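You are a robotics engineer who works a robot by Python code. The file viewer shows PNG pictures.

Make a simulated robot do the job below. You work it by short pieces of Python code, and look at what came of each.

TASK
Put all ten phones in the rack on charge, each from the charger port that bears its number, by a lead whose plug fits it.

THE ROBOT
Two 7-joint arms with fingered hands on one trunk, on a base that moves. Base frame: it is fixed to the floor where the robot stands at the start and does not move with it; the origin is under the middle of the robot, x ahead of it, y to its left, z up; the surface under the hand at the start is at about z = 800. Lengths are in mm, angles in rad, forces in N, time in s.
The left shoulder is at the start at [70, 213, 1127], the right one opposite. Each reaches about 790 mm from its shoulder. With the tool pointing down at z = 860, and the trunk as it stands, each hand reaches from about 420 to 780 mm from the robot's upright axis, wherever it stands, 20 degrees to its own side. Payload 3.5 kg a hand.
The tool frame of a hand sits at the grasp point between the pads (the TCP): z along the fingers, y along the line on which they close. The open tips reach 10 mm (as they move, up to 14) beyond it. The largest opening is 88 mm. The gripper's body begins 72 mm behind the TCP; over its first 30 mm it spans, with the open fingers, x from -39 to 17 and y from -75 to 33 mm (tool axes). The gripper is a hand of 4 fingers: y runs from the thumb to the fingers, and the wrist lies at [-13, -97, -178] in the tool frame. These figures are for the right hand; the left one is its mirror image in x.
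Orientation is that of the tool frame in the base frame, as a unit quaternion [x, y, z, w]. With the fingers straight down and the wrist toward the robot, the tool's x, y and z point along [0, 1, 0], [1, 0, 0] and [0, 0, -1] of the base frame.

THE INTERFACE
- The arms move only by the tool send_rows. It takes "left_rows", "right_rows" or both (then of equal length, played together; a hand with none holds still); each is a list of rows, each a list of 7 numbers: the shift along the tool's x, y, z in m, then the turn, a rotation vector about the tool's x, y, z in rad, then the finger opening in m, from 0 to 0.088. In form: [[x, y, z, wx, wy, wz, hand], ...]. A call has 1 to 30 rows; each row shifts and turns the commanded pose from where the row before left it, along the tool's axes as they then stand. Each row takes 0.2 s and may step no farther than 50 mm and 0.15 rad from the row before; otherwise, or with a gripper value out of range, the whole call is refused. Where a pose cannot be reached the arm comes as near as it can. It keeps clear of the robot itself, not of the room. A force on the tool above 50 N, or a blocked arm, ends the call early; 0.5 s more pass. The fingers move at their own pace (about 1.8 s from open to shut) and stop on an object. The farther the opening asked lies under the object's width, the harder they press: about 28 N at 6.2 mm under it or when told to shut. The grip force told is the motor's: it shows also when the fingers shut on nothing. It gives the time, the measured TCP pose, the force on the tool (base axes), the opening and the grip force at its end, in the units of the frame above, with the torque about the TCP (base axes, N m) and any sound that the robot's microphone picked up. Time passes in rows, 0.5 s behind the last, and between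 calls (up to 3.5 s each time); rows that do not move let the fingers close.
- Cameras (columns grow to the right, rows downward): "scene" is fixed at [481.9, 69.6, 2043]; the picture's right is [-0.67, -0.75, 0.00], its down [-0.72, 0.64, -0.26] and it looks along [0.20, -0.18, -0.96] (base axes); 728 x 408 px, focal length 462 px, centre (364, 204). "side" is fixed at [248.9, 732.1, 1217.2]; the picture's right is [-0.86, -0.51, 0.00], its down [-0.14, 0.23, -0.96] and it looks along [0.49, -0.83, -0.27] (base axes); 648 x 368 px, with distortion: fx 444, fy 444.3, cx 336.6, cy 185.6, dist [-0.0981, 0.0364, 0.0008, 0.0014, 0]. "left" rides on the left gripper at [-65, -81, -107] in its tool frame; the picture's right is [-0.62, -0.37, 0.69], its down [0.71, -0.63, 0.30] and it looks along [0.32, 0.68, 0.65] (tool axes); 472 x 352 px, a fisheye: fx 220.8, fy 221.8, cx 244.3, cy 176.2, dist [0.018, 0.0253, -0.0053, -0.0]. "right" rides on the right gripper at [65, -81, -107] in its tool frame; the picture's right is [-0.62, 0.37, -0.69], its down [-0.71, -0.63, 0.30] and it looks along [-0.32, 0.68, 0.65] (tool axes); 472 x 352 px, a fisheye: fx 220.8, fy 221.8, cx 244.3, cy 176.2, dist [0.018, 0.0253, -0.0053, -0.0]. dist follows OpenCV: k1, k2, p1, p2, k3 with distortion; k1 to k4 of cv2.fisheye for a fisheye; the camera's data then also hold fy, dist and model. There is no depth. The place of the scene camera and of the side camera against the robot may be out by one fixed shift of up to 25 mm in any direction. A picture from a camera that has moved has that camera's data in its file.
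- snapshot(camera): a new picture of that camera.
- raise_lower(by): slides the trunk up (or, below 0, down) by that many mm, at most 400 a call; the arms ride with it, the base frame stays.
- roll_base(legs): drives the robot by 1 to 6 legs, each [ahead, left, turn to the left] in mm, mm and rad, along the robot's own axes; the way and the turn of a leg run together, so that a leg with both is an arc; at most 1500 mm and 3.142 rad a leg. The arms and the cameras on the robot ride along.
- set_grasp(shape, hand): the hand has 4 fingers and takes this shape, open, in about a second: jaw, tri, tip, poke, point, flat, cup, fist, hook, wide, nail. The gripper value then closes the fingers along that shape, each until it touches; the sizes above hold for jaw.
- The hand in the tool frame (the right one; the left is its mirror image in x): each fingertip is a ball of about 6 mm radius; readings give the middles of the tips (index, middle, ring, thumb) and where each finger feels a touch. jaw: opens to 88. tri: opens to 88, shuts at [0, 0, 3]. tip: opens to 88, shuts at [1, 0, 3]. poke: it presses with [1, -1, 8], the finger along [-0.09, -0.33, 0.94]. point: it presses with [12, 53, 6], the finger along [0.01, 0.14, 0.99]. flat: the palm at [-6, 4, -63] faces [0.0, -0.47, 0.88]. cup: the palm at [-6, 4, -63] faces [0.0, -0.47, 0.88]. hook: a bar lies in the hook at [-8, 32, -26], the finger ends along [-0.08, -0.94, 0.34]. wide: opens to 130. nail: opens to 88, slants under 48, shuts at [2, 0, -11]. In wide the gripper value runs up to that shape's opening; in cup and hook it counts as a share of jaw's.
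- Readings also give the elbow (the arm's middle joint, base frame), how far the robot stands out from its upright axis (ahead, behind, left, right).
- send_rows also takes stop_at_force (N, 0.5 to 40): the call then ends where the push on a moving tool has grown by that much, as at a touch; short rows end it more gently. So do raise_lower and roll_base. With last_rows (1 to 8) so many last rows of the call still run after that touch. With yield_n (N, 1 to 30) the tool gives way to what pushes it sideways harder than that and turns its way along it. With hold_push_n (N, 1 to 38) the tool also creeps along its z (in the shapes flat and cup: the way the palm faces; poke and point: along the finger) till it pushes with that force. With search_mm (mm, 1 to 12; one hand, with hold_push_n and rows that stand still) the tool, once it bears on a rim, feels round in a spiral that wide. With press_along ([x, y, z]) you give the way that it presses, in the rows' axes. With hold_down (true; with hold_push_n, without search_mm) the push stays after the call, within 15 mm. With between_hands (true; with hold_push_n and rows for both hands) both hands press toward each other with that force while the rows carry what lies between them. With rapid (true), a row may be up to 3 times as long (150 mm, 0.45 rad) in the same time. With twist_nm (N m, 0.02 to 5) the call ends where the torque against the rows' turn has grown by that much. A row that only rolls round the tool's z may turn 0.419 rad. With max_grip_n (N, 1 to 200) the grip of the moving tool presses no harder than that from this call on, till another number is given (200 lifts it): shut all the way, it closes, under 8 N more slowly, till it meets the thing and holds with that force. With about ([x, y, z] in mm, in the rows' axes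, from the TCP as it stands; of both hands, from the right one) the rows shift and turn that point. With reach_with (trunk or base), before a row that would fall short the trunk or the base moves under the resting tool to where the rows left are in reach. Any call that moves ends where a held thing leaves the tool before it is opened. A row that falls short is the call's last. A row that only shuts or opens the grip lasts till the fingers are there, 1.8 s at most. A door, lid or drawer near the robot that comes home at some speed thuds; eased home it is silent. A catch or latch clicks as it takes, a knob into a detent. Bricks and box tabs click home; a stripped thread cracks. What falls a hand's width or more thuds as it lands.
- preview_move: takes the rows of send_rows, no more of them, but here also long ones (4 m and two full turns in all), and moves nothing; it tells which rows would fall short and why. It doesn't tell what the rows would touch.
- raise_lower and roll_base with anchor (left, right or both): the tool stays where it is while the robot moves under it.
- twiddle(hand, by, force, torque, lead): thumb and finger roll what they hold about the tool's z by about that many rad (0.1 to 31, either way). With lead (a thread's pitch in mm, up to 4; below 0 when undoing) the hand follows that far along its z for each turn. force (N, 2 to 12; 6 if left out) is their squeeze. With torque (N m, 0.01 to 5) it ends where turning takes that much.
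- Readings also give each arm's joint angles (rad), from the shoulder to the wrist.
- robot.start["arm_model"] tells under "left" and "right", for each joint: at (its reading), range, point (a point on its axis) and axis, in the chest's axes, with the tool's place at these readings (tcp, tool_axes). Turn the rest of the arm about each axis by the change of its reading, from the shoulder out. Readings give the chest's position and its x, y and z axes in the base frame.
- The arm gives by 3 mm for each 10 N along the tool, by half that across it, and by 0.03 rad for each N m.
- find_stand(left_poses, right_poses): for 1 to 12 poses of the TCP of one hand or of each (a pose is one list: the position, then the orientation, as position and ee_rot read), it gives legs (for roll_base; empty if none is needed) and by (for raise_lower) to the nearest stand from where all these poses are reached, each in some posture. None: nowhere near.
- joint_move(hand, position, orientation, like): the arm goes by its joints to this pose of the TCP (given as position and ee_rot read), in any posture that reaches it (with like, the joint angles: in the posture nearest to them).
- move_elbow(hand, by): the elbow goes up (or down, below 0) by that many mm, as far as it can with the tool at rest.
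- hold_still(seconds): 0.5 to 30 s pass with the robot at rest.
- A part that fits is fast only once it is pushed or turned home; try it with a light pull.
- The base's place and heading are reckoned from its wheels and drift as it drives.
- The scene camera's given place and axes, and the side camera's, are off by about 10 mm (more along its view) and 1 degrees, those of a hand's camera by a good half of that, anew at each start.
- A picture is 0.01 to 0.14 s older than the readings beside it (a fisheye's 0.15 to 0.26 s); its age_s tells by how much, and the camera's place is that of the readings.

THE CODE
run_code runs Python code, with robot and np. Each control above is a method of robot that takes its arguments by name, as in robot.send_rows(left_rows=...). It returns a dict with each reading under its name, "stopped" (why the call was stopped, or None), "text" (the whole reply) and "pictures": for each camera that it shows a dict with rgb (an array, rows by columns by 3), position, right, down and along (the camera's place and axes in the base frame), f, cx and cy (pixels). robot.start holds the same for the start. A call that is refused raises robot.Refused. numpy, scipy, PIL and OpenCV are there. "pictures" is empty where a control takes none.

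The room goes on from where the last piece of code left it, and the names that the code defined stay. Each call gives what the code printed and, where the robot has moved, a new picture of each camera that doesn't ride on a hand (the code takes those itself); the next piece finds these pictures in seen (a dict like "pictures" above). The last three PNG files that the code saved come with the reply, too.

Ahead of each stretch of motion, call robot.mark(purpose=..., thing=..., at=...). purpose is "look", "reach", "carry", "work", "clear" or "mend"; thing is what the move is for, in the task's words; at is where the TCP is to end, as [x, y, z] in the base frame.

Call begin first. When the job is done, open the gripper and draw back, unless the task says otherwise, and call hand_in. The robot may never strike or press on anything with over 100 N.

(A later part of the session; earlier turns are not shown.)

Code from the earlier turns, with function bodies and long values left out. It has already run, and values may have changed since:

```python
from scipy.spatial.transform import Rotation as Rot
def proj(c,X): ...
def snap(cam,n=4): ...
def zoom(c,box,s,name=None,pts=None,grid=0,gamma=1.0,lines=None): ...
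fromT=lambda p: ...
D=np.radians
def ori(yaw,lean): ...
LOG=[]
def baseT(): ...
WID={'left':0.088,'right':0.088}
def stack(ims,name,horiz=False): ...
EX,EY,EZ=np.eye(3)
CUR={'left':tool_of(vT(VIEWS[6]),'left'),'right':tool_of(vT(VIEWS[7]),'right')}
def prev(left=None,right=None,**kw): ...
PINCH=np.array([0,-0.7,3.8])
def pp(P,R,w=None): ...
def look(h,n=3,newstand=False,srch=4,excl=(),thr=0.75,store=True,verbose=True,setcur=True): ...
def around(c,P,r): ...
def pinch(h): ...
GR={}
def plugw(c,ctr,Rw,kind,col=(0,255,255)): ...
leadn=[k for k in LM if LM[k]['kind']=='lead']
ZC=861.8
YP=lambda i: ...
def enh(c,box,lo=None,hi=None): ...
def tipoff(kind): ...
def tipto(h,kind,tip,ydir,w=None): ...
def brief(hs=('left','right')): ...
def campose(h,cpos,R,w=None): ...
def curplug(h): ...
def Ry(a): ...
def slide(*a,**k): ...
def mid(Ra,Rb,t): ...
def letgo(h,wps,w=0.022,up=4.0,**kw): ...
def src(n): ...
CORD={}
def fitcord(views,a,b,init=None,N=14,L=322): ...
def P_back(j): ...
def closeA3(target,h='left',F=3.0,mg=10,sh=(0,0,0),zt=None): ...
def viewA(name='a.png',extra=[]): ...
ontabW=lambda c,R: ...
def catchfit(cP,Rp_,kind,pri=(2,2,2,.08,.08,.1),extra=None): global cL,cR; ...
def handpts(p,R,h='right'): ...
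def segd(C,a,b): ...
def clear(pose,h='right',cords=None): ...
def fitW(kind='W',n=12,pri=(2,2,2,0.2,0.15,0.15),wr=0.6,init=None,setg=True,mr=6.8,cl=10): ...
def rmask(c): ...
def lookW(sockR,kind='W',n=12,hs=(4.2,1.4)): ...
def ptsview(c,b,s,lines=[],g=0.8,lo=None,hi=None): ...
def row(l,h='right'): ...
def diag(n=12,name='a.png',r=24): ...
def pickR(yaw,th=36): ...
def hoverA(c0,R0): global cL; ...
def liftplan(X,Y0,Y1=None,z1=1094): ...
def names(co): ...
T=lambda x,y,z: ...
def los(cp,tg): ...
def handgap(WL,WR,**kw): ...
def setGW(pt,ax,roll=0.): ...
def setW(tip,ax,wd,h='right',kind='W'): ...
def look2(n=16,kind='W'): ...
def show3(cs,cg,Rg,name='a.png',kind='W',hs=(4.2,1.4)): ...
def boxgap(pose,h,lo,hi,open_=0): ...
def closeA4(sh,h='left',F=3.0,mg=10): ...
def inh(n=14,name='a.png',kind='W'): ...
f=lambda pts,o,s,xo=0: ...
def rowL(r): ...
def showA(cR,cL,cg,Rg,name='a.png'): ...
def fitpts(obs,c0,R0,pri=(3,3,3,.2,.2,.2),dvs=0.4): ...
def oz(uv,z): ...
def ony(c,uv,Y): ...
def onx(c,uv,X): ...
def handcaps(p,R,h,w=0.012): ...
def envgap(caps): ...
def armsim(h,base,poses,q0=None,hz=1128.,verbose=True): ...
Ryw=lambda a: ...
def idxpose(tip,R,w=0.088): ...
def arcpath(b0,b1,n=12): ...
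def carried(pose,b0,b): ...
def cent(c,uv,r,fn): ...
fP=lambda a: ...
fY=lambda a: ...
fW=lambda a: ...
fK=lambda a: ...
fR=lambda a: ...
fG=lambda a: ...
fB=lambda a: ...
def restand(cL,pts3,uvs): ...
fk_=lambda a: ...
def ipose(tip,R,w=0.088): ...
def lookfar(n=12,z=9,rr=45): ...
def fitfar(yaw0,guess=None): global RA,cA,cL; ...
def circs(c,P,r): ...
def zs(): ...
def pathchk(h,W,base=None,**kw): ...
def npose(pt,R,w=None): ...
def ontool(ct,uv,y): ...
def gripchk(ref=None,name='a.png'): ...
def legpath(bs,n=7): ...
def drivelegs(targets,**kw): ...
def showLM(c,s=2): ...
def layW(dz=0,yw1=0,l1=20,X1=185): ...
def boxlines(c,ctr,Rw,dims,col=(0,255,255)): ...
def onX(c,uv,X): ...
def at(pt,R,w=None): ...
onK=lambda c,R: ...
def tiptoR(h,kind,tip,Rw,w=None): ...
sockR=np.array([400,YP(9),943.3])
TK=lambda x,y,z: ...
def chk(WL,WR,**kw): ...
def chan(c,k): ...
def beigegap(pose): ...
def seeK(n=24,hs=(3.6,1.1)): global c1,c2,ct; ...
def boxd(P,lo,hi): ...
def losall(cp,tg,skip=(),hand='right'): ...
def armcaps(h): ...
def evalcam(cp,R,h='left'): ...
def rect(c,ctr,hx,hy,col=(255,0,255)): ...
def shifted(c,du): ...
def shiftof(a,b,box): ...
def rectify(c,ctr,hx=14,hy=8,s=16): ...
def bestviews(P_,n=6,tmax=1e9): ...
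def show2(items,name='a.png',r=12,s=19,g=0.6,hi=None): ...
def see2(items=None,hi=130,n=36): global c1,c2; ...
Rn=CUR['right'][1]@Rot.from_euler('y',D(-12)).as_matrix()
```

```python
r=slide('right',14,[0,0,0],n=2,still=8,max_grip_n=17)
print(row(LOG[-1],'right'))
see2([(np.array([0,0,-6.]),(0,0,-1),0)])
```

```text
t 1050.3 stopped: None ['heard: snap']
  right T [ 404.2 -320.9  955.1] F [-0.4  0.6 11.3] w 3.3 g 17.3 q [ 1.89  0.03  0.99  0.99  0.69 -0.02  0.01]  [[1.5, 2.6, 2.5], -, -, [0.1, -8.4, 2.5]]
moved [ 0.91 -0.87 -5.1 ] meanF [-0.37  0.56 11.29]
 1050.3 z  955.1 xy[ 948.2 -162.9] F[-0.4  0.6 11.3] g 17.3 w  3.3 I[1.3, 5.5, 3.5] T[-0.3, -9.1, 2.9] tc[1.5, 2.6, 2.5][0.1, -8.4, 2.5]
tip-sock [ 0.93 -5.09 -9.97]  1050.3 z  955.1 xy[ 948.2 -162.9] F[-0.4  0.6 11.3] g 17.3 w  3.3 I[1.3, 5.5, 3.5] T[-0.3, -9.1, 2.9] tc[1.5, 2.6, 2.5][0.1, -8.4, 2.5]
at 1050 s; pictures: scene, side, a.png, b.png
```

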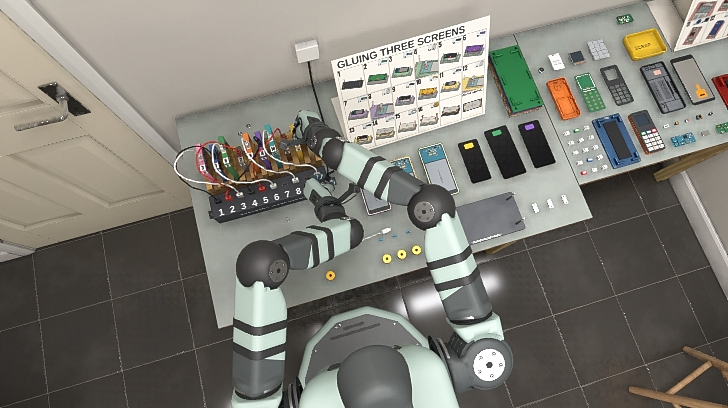

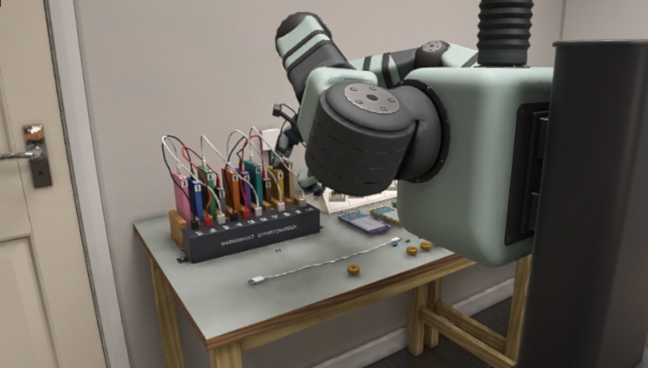

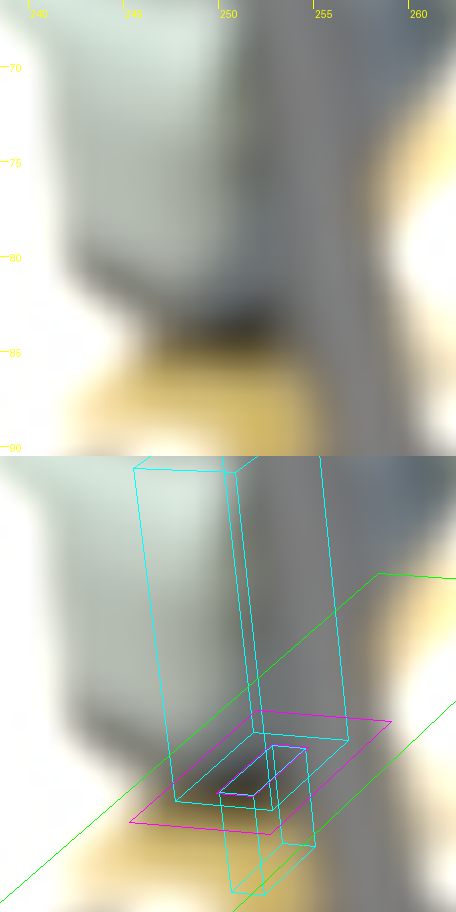

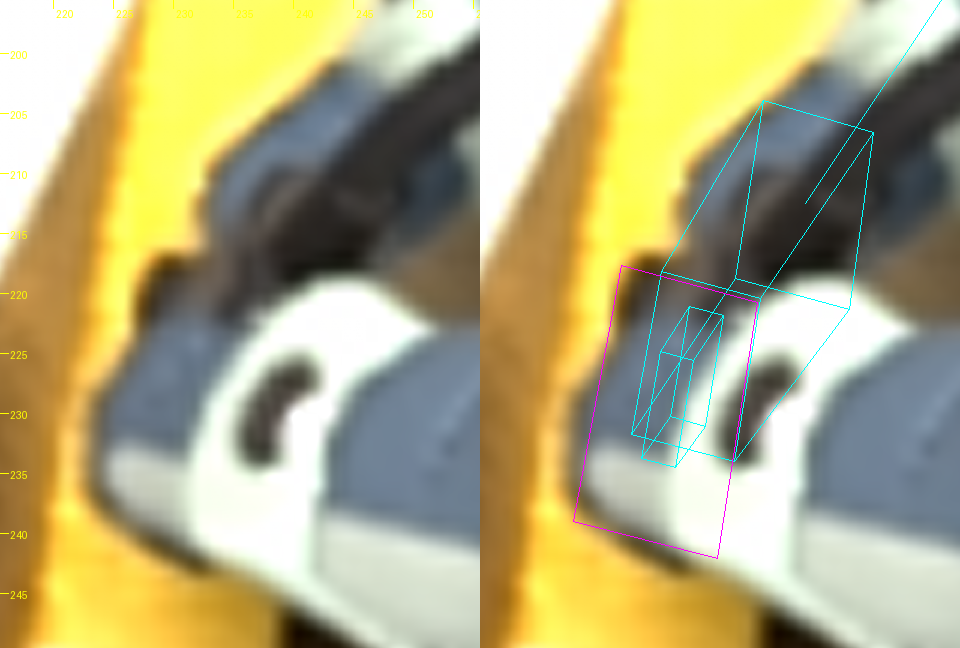

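```python
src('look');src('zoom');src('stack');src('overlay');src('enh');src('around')
c1=look('left',8,excl=leadn,verbose=False,store=False);c2=look('right',8,excl=leadn,verbose=False,store=False)
b=(0,0,472,352)
stack([zoom(c1,b,2),zoom(c2,b,2)],'a.png',True)
print(baseT(),CUR)
```

```text
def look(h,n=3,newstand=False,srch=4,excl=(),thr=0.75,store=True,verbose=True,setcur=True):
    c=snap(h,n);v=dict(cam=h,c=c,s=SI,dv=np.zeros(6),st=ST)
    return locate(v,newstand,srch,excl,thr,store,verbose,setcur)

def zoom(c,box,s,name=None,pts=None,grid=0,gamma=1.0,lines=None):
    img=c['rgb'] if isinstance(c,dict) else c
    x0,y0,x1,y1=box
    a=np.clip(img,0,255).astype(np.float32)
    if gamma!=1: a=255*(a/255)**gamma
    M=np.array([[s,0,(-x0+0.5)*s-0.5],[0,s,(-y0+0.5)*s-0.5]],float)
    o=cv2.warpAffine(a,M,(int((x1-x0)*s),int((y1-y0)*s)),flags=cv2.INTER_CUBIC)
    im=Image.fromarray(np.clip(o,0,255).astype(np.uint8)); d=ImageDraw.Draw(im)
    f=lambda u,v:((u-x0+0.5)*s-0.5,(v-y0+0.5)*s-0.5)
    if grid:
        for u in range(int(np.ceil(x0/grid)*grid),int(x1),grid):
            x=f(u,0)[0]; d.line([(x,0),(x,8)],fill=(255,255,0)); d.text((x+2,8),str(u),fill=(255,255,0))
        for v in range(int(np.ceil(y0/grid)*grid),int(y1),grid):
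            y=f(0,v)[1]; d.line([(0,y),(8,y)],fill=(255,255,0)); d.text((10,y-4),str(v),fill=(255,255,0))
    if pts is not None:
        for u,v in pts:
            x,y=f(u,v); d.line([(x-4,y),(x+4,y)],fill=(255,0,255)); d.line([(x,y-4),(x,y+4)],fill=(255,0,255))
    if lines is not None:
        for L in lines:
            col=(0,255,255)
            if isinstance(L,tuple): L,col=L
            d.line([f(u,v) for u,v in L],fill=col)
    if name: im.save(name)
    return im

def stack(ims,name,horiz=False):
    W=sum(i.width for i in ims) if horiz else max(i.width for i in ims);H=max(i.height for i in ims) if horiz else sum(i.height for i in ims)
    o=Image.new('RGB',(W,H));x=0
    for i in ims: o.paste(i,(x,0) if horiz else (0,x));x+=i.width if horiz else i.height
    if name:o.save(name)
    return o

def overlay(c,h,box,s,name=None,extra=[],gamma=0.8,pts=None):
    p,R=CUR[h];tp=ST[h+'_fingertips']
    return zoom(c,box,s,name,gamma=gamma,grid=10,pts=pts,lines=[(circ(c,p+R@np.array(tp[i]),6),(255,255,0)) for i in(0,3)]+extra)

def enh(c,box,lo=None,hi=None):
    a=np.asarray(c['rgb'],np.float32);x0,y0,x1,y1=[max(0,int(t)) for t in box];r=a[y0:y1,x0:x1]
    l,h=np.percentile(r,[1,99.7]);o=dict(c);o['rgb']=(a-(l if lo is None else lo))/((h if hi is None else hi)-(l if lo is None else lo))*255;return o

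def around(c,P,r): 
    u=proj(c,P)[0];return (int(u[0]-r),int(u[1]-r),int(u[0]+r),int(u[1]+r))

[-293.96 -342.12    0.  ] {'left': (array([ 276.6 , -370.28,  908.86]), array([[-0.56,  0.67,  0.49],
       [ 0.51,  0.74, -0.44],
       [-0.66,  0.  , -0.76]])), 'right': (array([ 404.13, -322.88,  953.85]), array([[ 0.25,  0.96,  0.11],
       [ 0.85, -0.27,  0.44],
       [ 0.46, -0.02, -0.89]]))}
at 1050 s; pictures: a.png
```

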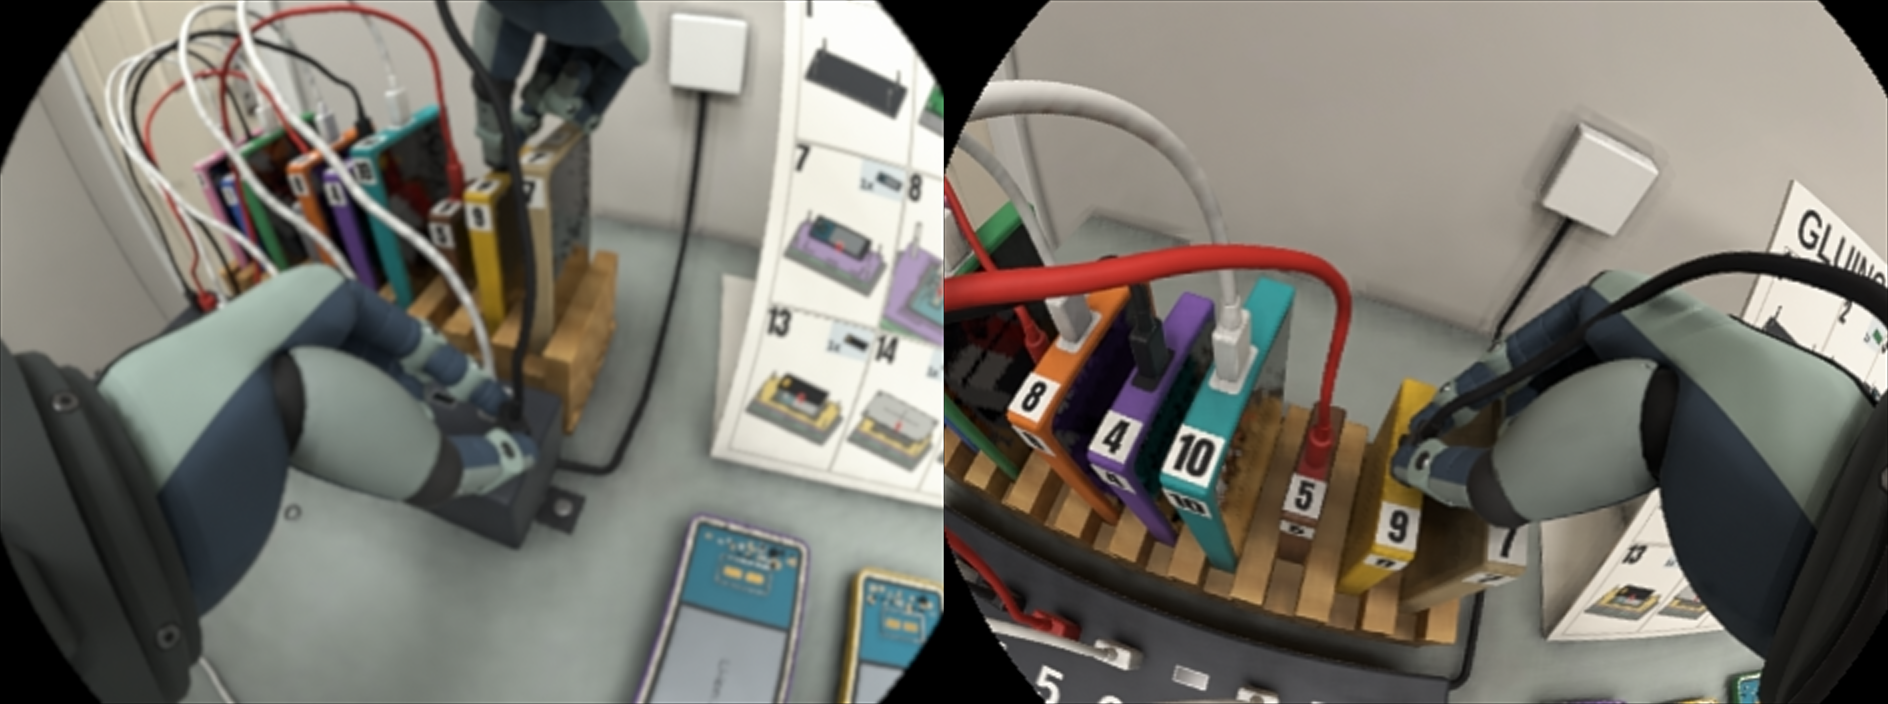

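```python
cg,Rg=curplug('left');aB=cg-Rg[:,2]*10.5;print(cg,Rg,aB)
vR=[(248,206),(278,187.5),(318,167.5),(348,145),(378,133),(418,132),(448,138),(470,149)]
vL=[(257,200),(262,160),(263,120),(257,80),(248,47),(231,22),(223,2)]
C9=fitcord([(c2,vR,2),(c1,vL,2)],aB,P_back(9),L=332)
print(C9[::8].round())
stack([zoom(c1,b,2,lines=[proj(c1,C9)]),zoom(c2,b,2,lines=[proj(c2,C9)])],'a.png',True)
print(CORD[10][::8].round());print(CORD[8][::8].round());print(CORD[5][::8].round())
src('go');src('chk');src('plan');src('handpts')
```

```text
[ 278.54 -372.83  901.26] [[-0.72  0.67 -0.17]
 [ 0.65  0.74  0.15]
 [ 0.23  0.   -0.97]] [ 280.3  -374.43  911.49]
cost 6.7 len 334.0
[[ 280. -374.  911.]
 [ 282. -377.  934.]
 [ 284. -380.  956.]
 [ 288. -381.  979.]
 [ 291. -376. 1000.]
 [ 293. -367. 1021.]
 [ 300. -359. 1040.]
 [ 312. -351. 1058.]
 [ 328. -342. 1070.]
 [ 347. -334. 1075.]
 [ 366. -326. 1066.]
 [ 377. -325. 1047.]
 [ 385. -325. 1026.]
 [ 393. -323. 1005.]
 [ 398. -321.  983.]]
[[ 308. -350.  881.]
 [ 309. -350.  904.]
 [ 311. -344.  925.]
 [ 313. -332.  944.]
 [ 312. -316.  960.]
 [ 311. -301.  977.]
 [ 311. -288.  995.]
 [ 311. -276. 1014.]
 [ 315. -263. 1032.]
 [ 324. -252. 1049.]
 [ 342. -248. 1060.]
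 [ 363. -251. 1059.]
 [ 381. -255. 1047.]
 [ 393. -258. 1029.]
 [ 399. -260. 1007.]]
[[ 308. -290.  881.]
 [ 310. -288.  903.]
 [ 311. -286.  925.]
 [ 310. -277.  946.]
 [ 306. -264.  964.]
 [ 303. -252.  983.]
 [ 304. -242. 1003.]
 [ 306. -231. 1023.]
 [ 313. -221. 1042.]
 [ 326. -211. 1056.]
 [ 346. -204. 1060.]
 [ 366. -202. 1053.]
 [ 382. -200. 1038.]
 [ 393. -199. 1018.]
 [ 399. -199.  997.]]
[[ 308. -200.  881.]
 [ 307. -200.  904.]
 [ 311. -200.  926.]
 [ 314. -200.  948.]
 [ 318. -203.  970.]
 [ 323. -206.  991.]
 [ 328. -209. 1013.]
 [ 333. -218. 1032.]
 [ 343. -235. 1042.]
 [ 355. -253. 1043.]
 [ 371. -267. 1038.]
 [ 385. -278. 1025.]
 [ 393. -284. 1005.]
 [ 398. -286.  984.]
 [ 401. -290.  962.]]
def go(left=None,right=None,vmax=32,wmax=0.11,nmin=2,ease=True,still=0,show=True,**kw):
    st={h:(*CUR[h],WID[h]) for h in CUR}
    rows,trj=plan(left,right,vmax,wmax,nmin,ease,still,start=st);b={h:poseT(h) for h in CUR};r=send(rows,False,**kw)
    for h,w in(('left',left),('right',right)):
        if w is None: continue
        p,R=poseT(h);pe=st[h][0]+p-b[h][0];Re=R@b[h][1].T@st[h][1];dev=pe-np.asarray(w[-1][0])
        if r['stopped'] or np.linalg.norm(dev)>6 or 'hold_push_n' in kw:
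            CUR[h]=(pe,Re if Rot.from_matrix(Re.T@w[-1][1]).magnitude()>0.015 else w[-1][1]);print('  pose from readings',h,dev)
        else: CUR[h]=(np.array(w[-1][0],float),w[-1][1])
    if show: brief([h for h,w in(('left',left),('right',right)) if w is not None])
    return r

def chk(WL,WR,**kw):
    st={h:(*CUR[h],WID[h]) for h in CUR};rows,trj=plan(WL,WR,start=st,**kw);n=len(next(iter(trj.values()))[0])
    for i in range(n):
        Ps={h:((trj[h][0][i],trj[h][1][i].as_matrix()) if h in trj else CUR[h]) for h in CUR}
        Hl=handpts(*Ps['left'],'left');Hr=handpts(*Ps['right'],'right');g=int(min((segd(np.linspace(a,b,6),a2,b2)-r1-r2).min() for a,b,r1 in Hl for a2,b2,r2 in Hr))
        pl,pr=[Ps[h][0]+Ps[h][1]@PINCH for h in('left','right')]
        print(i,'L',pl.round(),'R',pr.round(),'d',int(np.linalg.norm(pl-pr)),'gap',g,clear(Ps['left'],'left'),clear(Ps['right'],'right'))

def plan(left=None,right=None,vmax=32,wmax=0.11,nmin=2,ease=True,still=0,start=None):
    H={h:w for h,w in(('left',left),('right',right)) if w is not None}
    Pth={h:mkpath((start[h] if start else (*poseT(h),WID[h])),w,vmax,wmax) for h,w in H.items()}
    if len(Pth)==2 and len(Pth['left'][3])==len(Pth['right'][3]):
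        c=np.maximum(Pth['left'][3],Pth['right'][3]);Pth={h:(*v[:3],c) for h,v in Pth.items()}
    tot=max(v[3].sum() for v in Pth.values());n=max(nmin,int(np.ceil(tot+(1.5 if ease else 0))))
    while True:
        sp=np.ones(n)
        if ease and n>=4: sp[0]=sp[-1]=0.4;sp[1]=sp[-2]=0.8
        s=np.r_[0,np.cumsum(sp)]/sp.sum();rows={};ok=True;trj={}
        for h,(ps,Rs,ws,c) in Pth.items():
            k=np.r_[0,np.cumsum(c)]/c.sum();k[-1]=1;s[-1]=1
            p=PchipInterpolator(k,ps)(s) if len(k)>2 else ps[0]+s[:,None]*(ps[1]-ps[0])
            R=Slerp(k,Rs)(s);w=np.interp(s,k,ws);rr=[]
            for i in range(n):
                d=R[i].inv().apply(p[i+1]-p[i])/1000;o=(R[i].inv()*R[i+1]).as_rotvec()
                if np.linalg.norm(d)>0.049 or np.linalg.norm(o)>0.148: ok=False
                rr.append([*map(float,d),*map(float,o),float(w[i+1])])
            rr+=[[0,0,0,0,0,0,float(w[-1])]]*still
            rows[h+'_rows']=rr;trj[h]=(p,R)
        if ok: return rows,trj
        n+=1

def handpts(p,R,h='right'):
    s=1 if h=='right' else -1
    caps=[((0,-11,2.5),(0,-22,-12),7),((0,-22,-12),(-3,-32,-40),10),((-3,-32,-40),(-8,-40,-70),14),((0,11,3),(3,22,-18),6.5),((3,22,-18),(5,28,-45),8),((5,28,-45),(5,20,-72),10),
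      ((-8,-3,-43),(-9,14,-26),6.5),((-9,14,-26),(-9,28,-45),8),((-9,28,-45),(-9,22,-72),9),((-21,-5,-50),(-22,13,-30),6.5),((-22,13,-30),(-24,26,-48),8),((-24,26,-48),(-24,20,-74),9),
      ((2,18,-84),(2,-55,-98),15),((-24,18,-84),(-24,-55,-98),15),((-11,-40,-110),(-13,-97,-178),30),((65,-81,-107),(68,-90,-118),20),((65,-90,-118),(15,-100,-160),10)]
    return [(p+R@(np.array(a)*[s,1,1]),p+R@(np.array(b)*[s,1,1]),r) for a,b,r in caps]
at 1050 s; pictures: a.png
```

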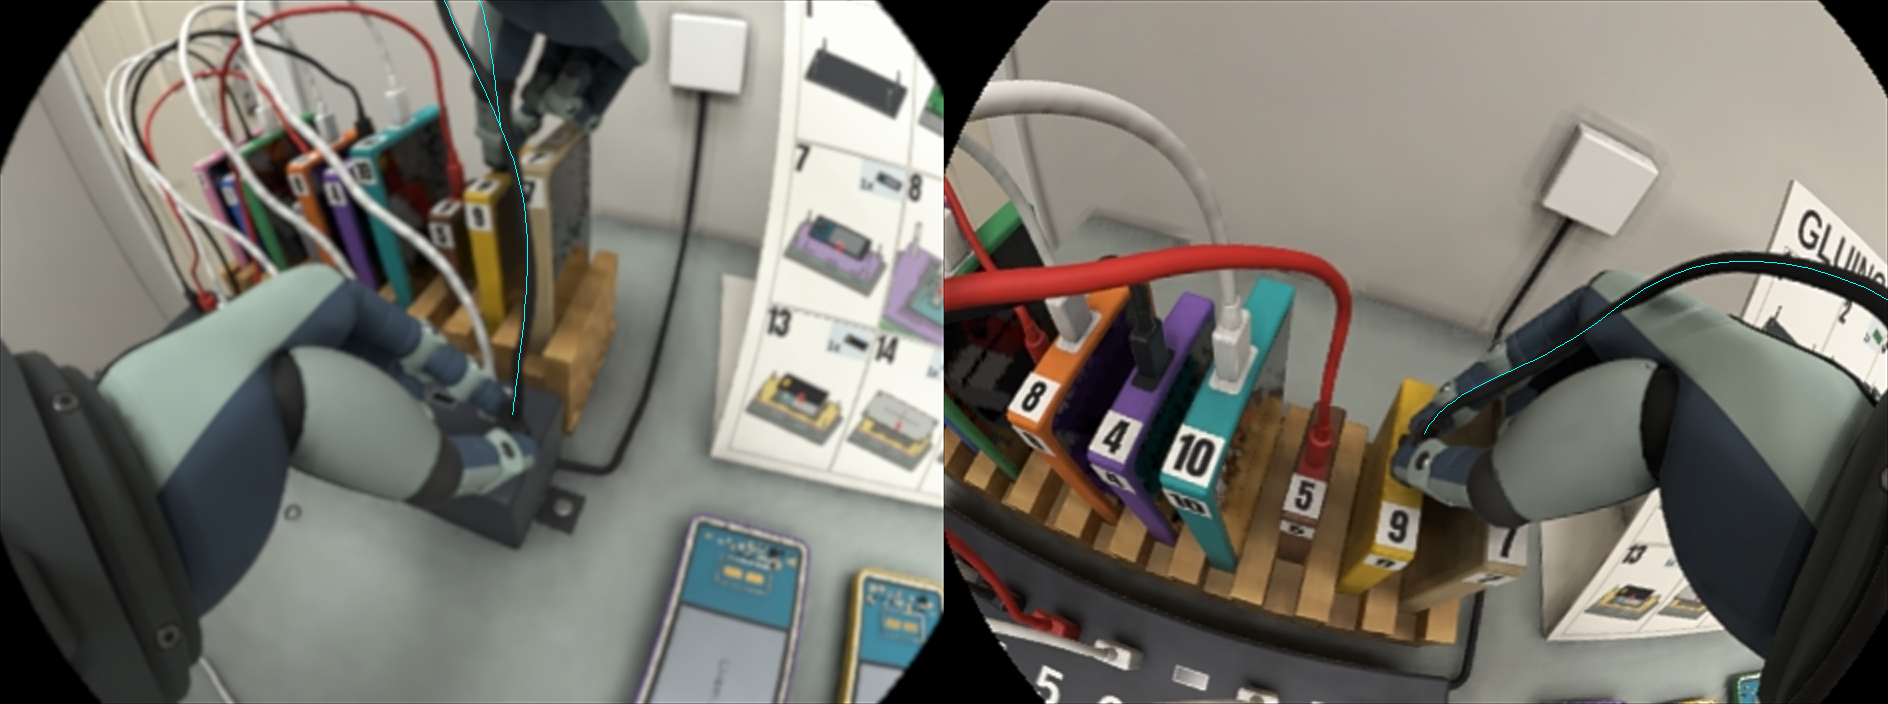

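```python
CORD[9]=C9
port=np.array([308,YP(9),ZC]);bt=(-305,port[1]-165,0.)
OBS=campose('right',[205,port[1]-185,1025],ori(D(42),D(10)),0.02)
print('obs',OBS[0],OBS[0]+OBS[1]@PINCH)
p,R=CUR['right'];pn=pinch('right');print(pn)
R1=R;R2=mid(R,OBS[1],0.12);R3=mid(R,OBS[1],0.45)
WR=[pp(pn+[0,0,1]-R[:,2]*22,R,0.02),pp(pn+[-8,-38,58],R2,0.02),pp([365,-440,1020],R3,0.02),pp([305,-490,975],mid(R,OBS[1],0.8),0.02),OBS]
chk(None,WR)
pathchk('right',WR)
H=tipto('left','A',port+[0,0,3.2],EY);print(H[0],H[1].round(2),clear(H,'left',{k:v for k,v in CORD.items() if k!=9}))
print([losall(np.array([205,port[1]-185,1025.]),port+[0,y,0],hand='left') for y in(-6,0,6)])
```

```text
obs [ 293.37 -484.63  911.99] [ 292.4  -484.61  908.25]
[ 403.87 -321.    950.49]
0 L [ 278. -372.  906.] R [ 404. -321.  950.] d 143 gap 65 {9: (5, 0, [280, -374, 911])} {9: (1, 14, [317, -348, 1063])}
1 L [ 278. -372.  906.] R [ 403. -326.  962.] d 144 gap 71 {9: (5, 0, [280, -374, 911])} {9: (1, 0, [400, -320, 963])}
2 L [ 278. -372.  906.] R [ 400. -338.  984.] d 148 gap 84 {9: (5, 0, [280, -374, 911])} {9: (10, 0, [397, -321, 988])}
3 L [ 278. -372.  906.] R [ 396. -357. 1008.] d 156 gap 101 {9: (5, 0, [280, -374, 911])} {}
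4 L [ 278. -372.  906.] R [ 390. -380. 1014.] d 155 gap 106 {9: (5, 0, [280, -374, 911])} {}
5 L [ 278. -372.  906.] R [ 381. -407. 1018.] d 155 gap 105 {9: (5, 0, [280, -374, 911])} {}
6 L [ 278. -372.  906.] R [ 370. -431. 1020.] d 157 gap 94 {9: (5, 0, [280, -374, 911])} {}
7 L [ 278. -372.  906.] R [ 357. -451. 1018.] d 157 gap 85 {9: (5, 0, [280, -374, 911])} {}
8 L [ 278. -372.  906.] R [ 337. -469. 1008.] d 152 gap 73 {9: (5, 0, [280, -374, 911])} {}
9 L [ 278. -372.  906.] R [ 318. -484.  993.] d 146 gap 64 {9: (5, 0, [280, -374, 911])} {}
10 L [ 278. -372.  906.] R [ 305. -490.  974.] d 138 gap 57 {9: (5, 0, [280, -374, 911])} {}
11 L [ 278. -372.  906.] R [ 297. -490.  949.] d 126 gap 49 {9: (5, 0, [280, -374, 911])} {}
12 L [ 278. -372.  906.] R [ 293. -487.  923.] d 116 gap 45 {9: (5, 0, [280, -374, 911])} {}
13 L [ 278. -372.  906.] R [ 292. -485.  908.] d 113 gap 46 {9: (5, 0, [280, -374, 911])} {}
{'n': 14, 'err': np.float64(0.0), 'mg': np.float64(0.42), 'armsign': np.float64(175.0), 'wall': 176, 'fr': 409, 'sign': 72}
[ 303.22 -319.37  889.79] [[-0.59  0.    0.81]
 [ 0.    1.    0.  ]
 [-0.81  0.   -0.59]] {8: (12, 3, [309, -289, 892]), 10: (7, 1, [308, -351, 895])}
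[(0.3, 'hand'), (-1.3, 'hand'), (-2.2, 'hand')]
at 1050 s; pictures: none, as the robot has not moved
```

```python
pL,RL=CUR['left']
Hh=tipto('left','A',port+[0,0,3.2],EY)
pre=tipto('left','A',port+[-26,-4,26],EY)
Rm=mid(RL,pre[1],0.55);pm=(pre[0]+pre[1]@PINCH)+[-4,-18,2]
WL=[(pL,RL,None),(pL,RL,None),pp(pinch('left')+[0,4,2],mid(RL,pre[1],0.08)),pp(pinch('left')*0.5+pm*0.5,mid(RL,pre[1],0.3)),pp(pm,Rm)]
chk(WL,WR)
prev(WL,WR)
for Wp in (pre,Hh):
    print(armsim('left',baseT(),[(pL+(Wp[0]-pL)*t,mid(RL,Wp[1],t)) for t in(0.3,0.6,1)],verbose=False)[0].round(2))
    print(armsim('left',np.array(bt),[(pL+(Wp[0]-pL)*t,mid(RL,Wp[1],t)) for t in(0.3,0.6,1)],verbose=False)[0].round(2))
print(armsim('right',np.array(bt),[OBS[:2]],verbose=False)[0].round(2))
```

```text
0 L [ 278. -372.  906.] R [ 404. -321.  950.] d 143 gap 65 {9: (5, 0, [280, -374, 911])} {9: (1, 14, [317, -348, 1063])}
1 L [ 278. -372.  906.] R [ 403. -326.  962.] d 144 gap 71 {9: (5, 0, [280, -374, 911])} {9: (1, 0, [400, -320, 963])}
2 L [ 278. -372.  906.] R [ 400. -338.  984.] d 148 gap 84 {9: (5, 0, [280, -374, 911])} {9: (10, 0, [397, -321, 988])}
3 L [ 278. -372.  906.] R [ 396. -357. 1008.] d 156 gap 101 {9: (5, 0, [280, -374, 911])} {}
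4 L [ 278. -372.  906.] R [ 390. -380. 1014.] d 155 gap 106 {9: (5, 0, [280, -374, 911])} {}
5 L [ 278. -371.  907.] R [ 381. -407. 1018.] d 155 gap 105 {9: (4, 0, [280, -374, 911])} {}
6 L [ 278. -369.  908.] R [ 370. -431. 1020.] d 157 gap 93 {9: (3, 0, [280, -374, 911])} {}
7 L [ 278. -367.  908.] R [ 357. -451. 1018.] d 158 gap 83 {9: (3, 0, [280, -374, 911])} {}
8 L [ 278. -365.  908.] R [ 337. -469. 1008.] d 156 gap 72 {9: (3, 0, [280, -374, 911])} {}
9 L [ 277. -361.  909.] R [ 318. -484.  993.] d 154 gap 63 {9: (3, 0, [280, -374, 911])} {}
10 L [ 277. -357.  909.] R [ 305. -490.  974.] d 150 gap 58 {9: (6, 0, [280, -374, 911])} {}
11 L [ 277. -351.  910.] R [ 297. -490.  949.] d 145 gap 50 {9: (10, 0, [280, -374, 911])} {}
12 L [ 276. -345.  912.] R [ 293. -487.  923.] d 143 gap 49 {9: (15, 0, [280, -374, 911])} {}
13 L [ 276. -342.  912.] R [ 292. -485.  908.] d 143 gap 51 {} {}
13 ['every row is in reach']
[[  0.     0.08 288.19 456.81 977.35 432.08]
 [ 12.47   0.   277.11 451.65 970.22 446.38]
 [ 98.93   0.   239.79 405.48 965.72 475.46]]
[[  0.     0.44 288.19 456.8  977.35 378.54]
 [  0.     0.27 278.84 455.72 968.6  387.79]
 [  0.     0.11 258.43 442.07 958.84 411.12]]
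[[  0.     0.09 278.7  449.01 970.51 439.2 ]
 [  7.82   0.   258.4  437.61 955.74 460.54]
 [ 89.04   0.   209.93 383.92 937.37 499.  ]]
[[  0.     0.45 278.7  449.   970.5  387.3 ]
 [  0.     0.3  259.49 440.12 954.92 405.21]
 [  0.     0.14 225.58 416.07 936.04 439.88]]
[[   0.      0.6   189.92  317.59 1036.99  503.58]]
at 1050 s; pictures: scene, side
```

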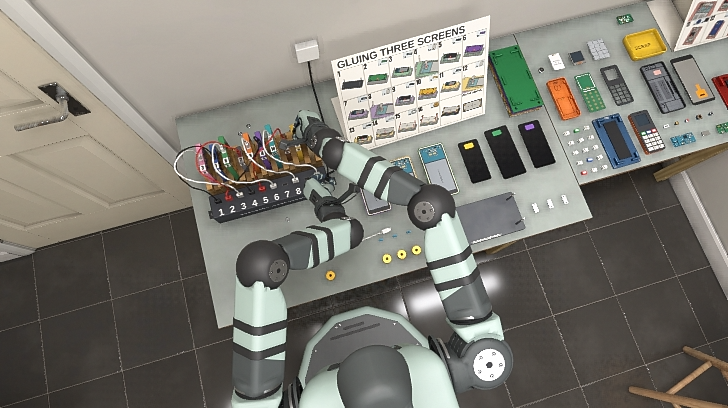

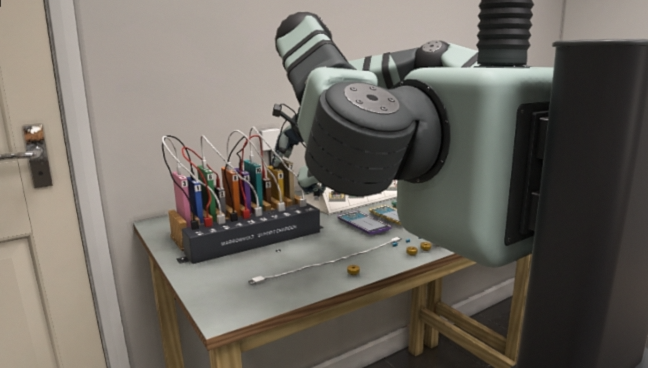

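```python
robot.mark(purpose='clear',thing='small plug of the black lead, seated in phone 9',at=fromT(OBS[0]).tolist())
r=letgo('right',WR,w=0.02,up=8)
c1=look('left',8,excl=leadn,verbose=False,store=False);c2=look('right',8,excl=leadn,verbose=False,store=False)
stack([zoom(c1,b,2),zoom(c2,b,2)],'a.png',True)
brief()
```

```text
t 1052.2 stopped: None []
  right T [ 402.3 -320.   956.4] F [ 0.2 -0.2  0.2] w 20.2 g 0.1 q [ 1.89  0.03  0.99  1.    0.7  -0.02  0.01] 
t 1056.0 stopped: None ['heard: pop']
  right T [ 294.1 -484.6  914.3] F [-0.5 -0.3 -0.1] w 20.4 g 0.1 q [ 2.06  0.58  0.72  1.5   0.3  -0.4  -1.08] 
t 1056.0 stopped: None ['heard: pop']
  left T [ 279.8 -370.   909.9] F [-0.1  0.   0.1] w 9.3 g 6.9 q [ 2.05 -0.22  0.85  1.66  1.09  0.46  1.4 ]  [[-0.6, 8.8, 4.0], -, -, [0.3, -8.6, 2.7]]
  right T [ 294.1 -484.6  914.3] F [-0.5 -0.3 -0.1] w 20.4 g 0.1 q [ 2.06  0.58  0.72  1.5   0.3  -0.4  -1.08]
at 1056 s; pictures: scene, side, a.png
```

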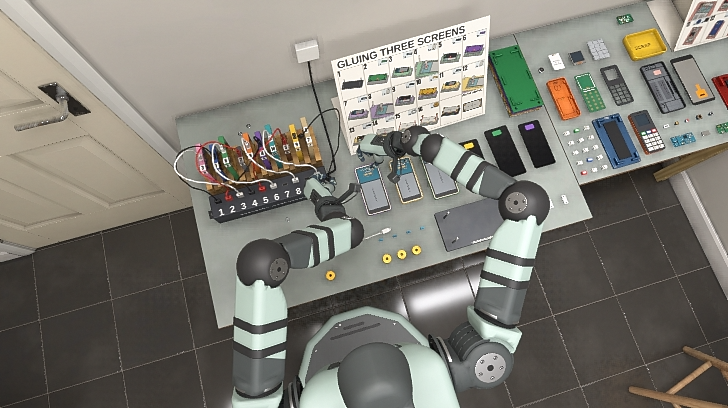

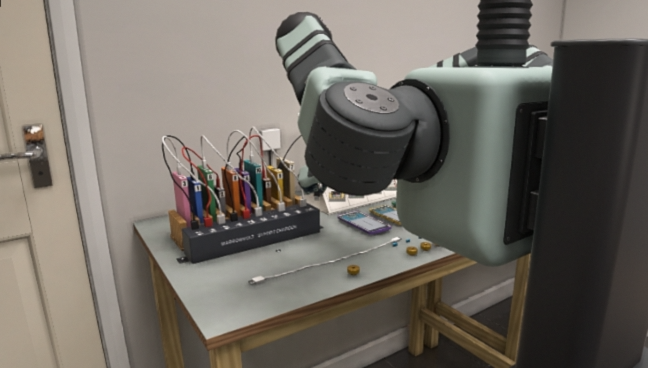

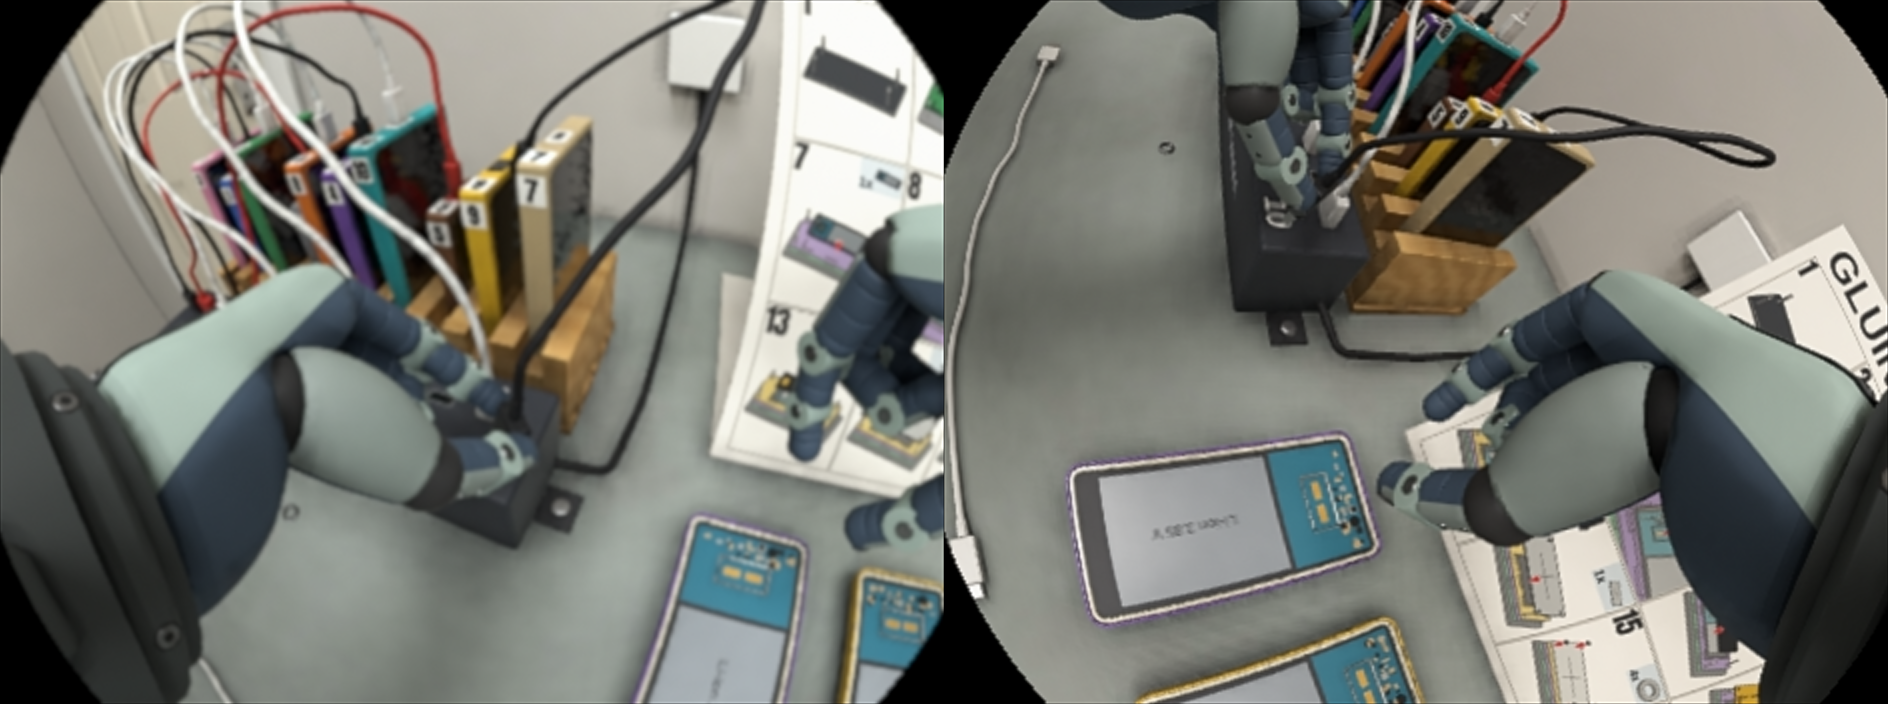

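```python
c1=look('left',30,excl=leadn,verbose=False,store=False);c2=look('right',24,excl=leadn,verbose=False,store=False)
b1=around(c1,sockR+[0,0,0],28);b2=around(c2,sockR,36)
Rw=ori(0,0);cg=sockR+[0,0,-6]-Rw[:,2]*tipoff('K')
stack([zoom(enh(c1,b1),b1,14,grid=5,gamma=0.7),zoom(enh(c1,b1),b1,14,gamma=0.7,lines=plugw(c1,cg,Rw,'K')+rect(c1,sockR,8.2,4.15))],'a.png',True)
stack([zoom(enh(c2,b2),b2,12,grid=5,gamma=0.7),zoom(enh(c2,b2),b2,12,gamma=0.7,lines=plugw(c2,cg,Rw,'K')+rect(c2,sockR,8.2,4.15))],'b.png',True)
s1=snap('scene',12);s2=snap('side',12)
stack([zoom(s1,(270,95,360,195),8,grid=10),zoom(s2,(250,120,330,220),8,grid=10)],'c.png',True)
print(LOG[-1]['text'])
```

```text
Traceback (most recent call last):
  File "code657", line 8, in <module>
    print(LOG[-1]['text'])
          ~~~~~~~^^^^^^^^
KeyError: 'text'
at 1056 s; pictures: a.png, b.png, c.png
```

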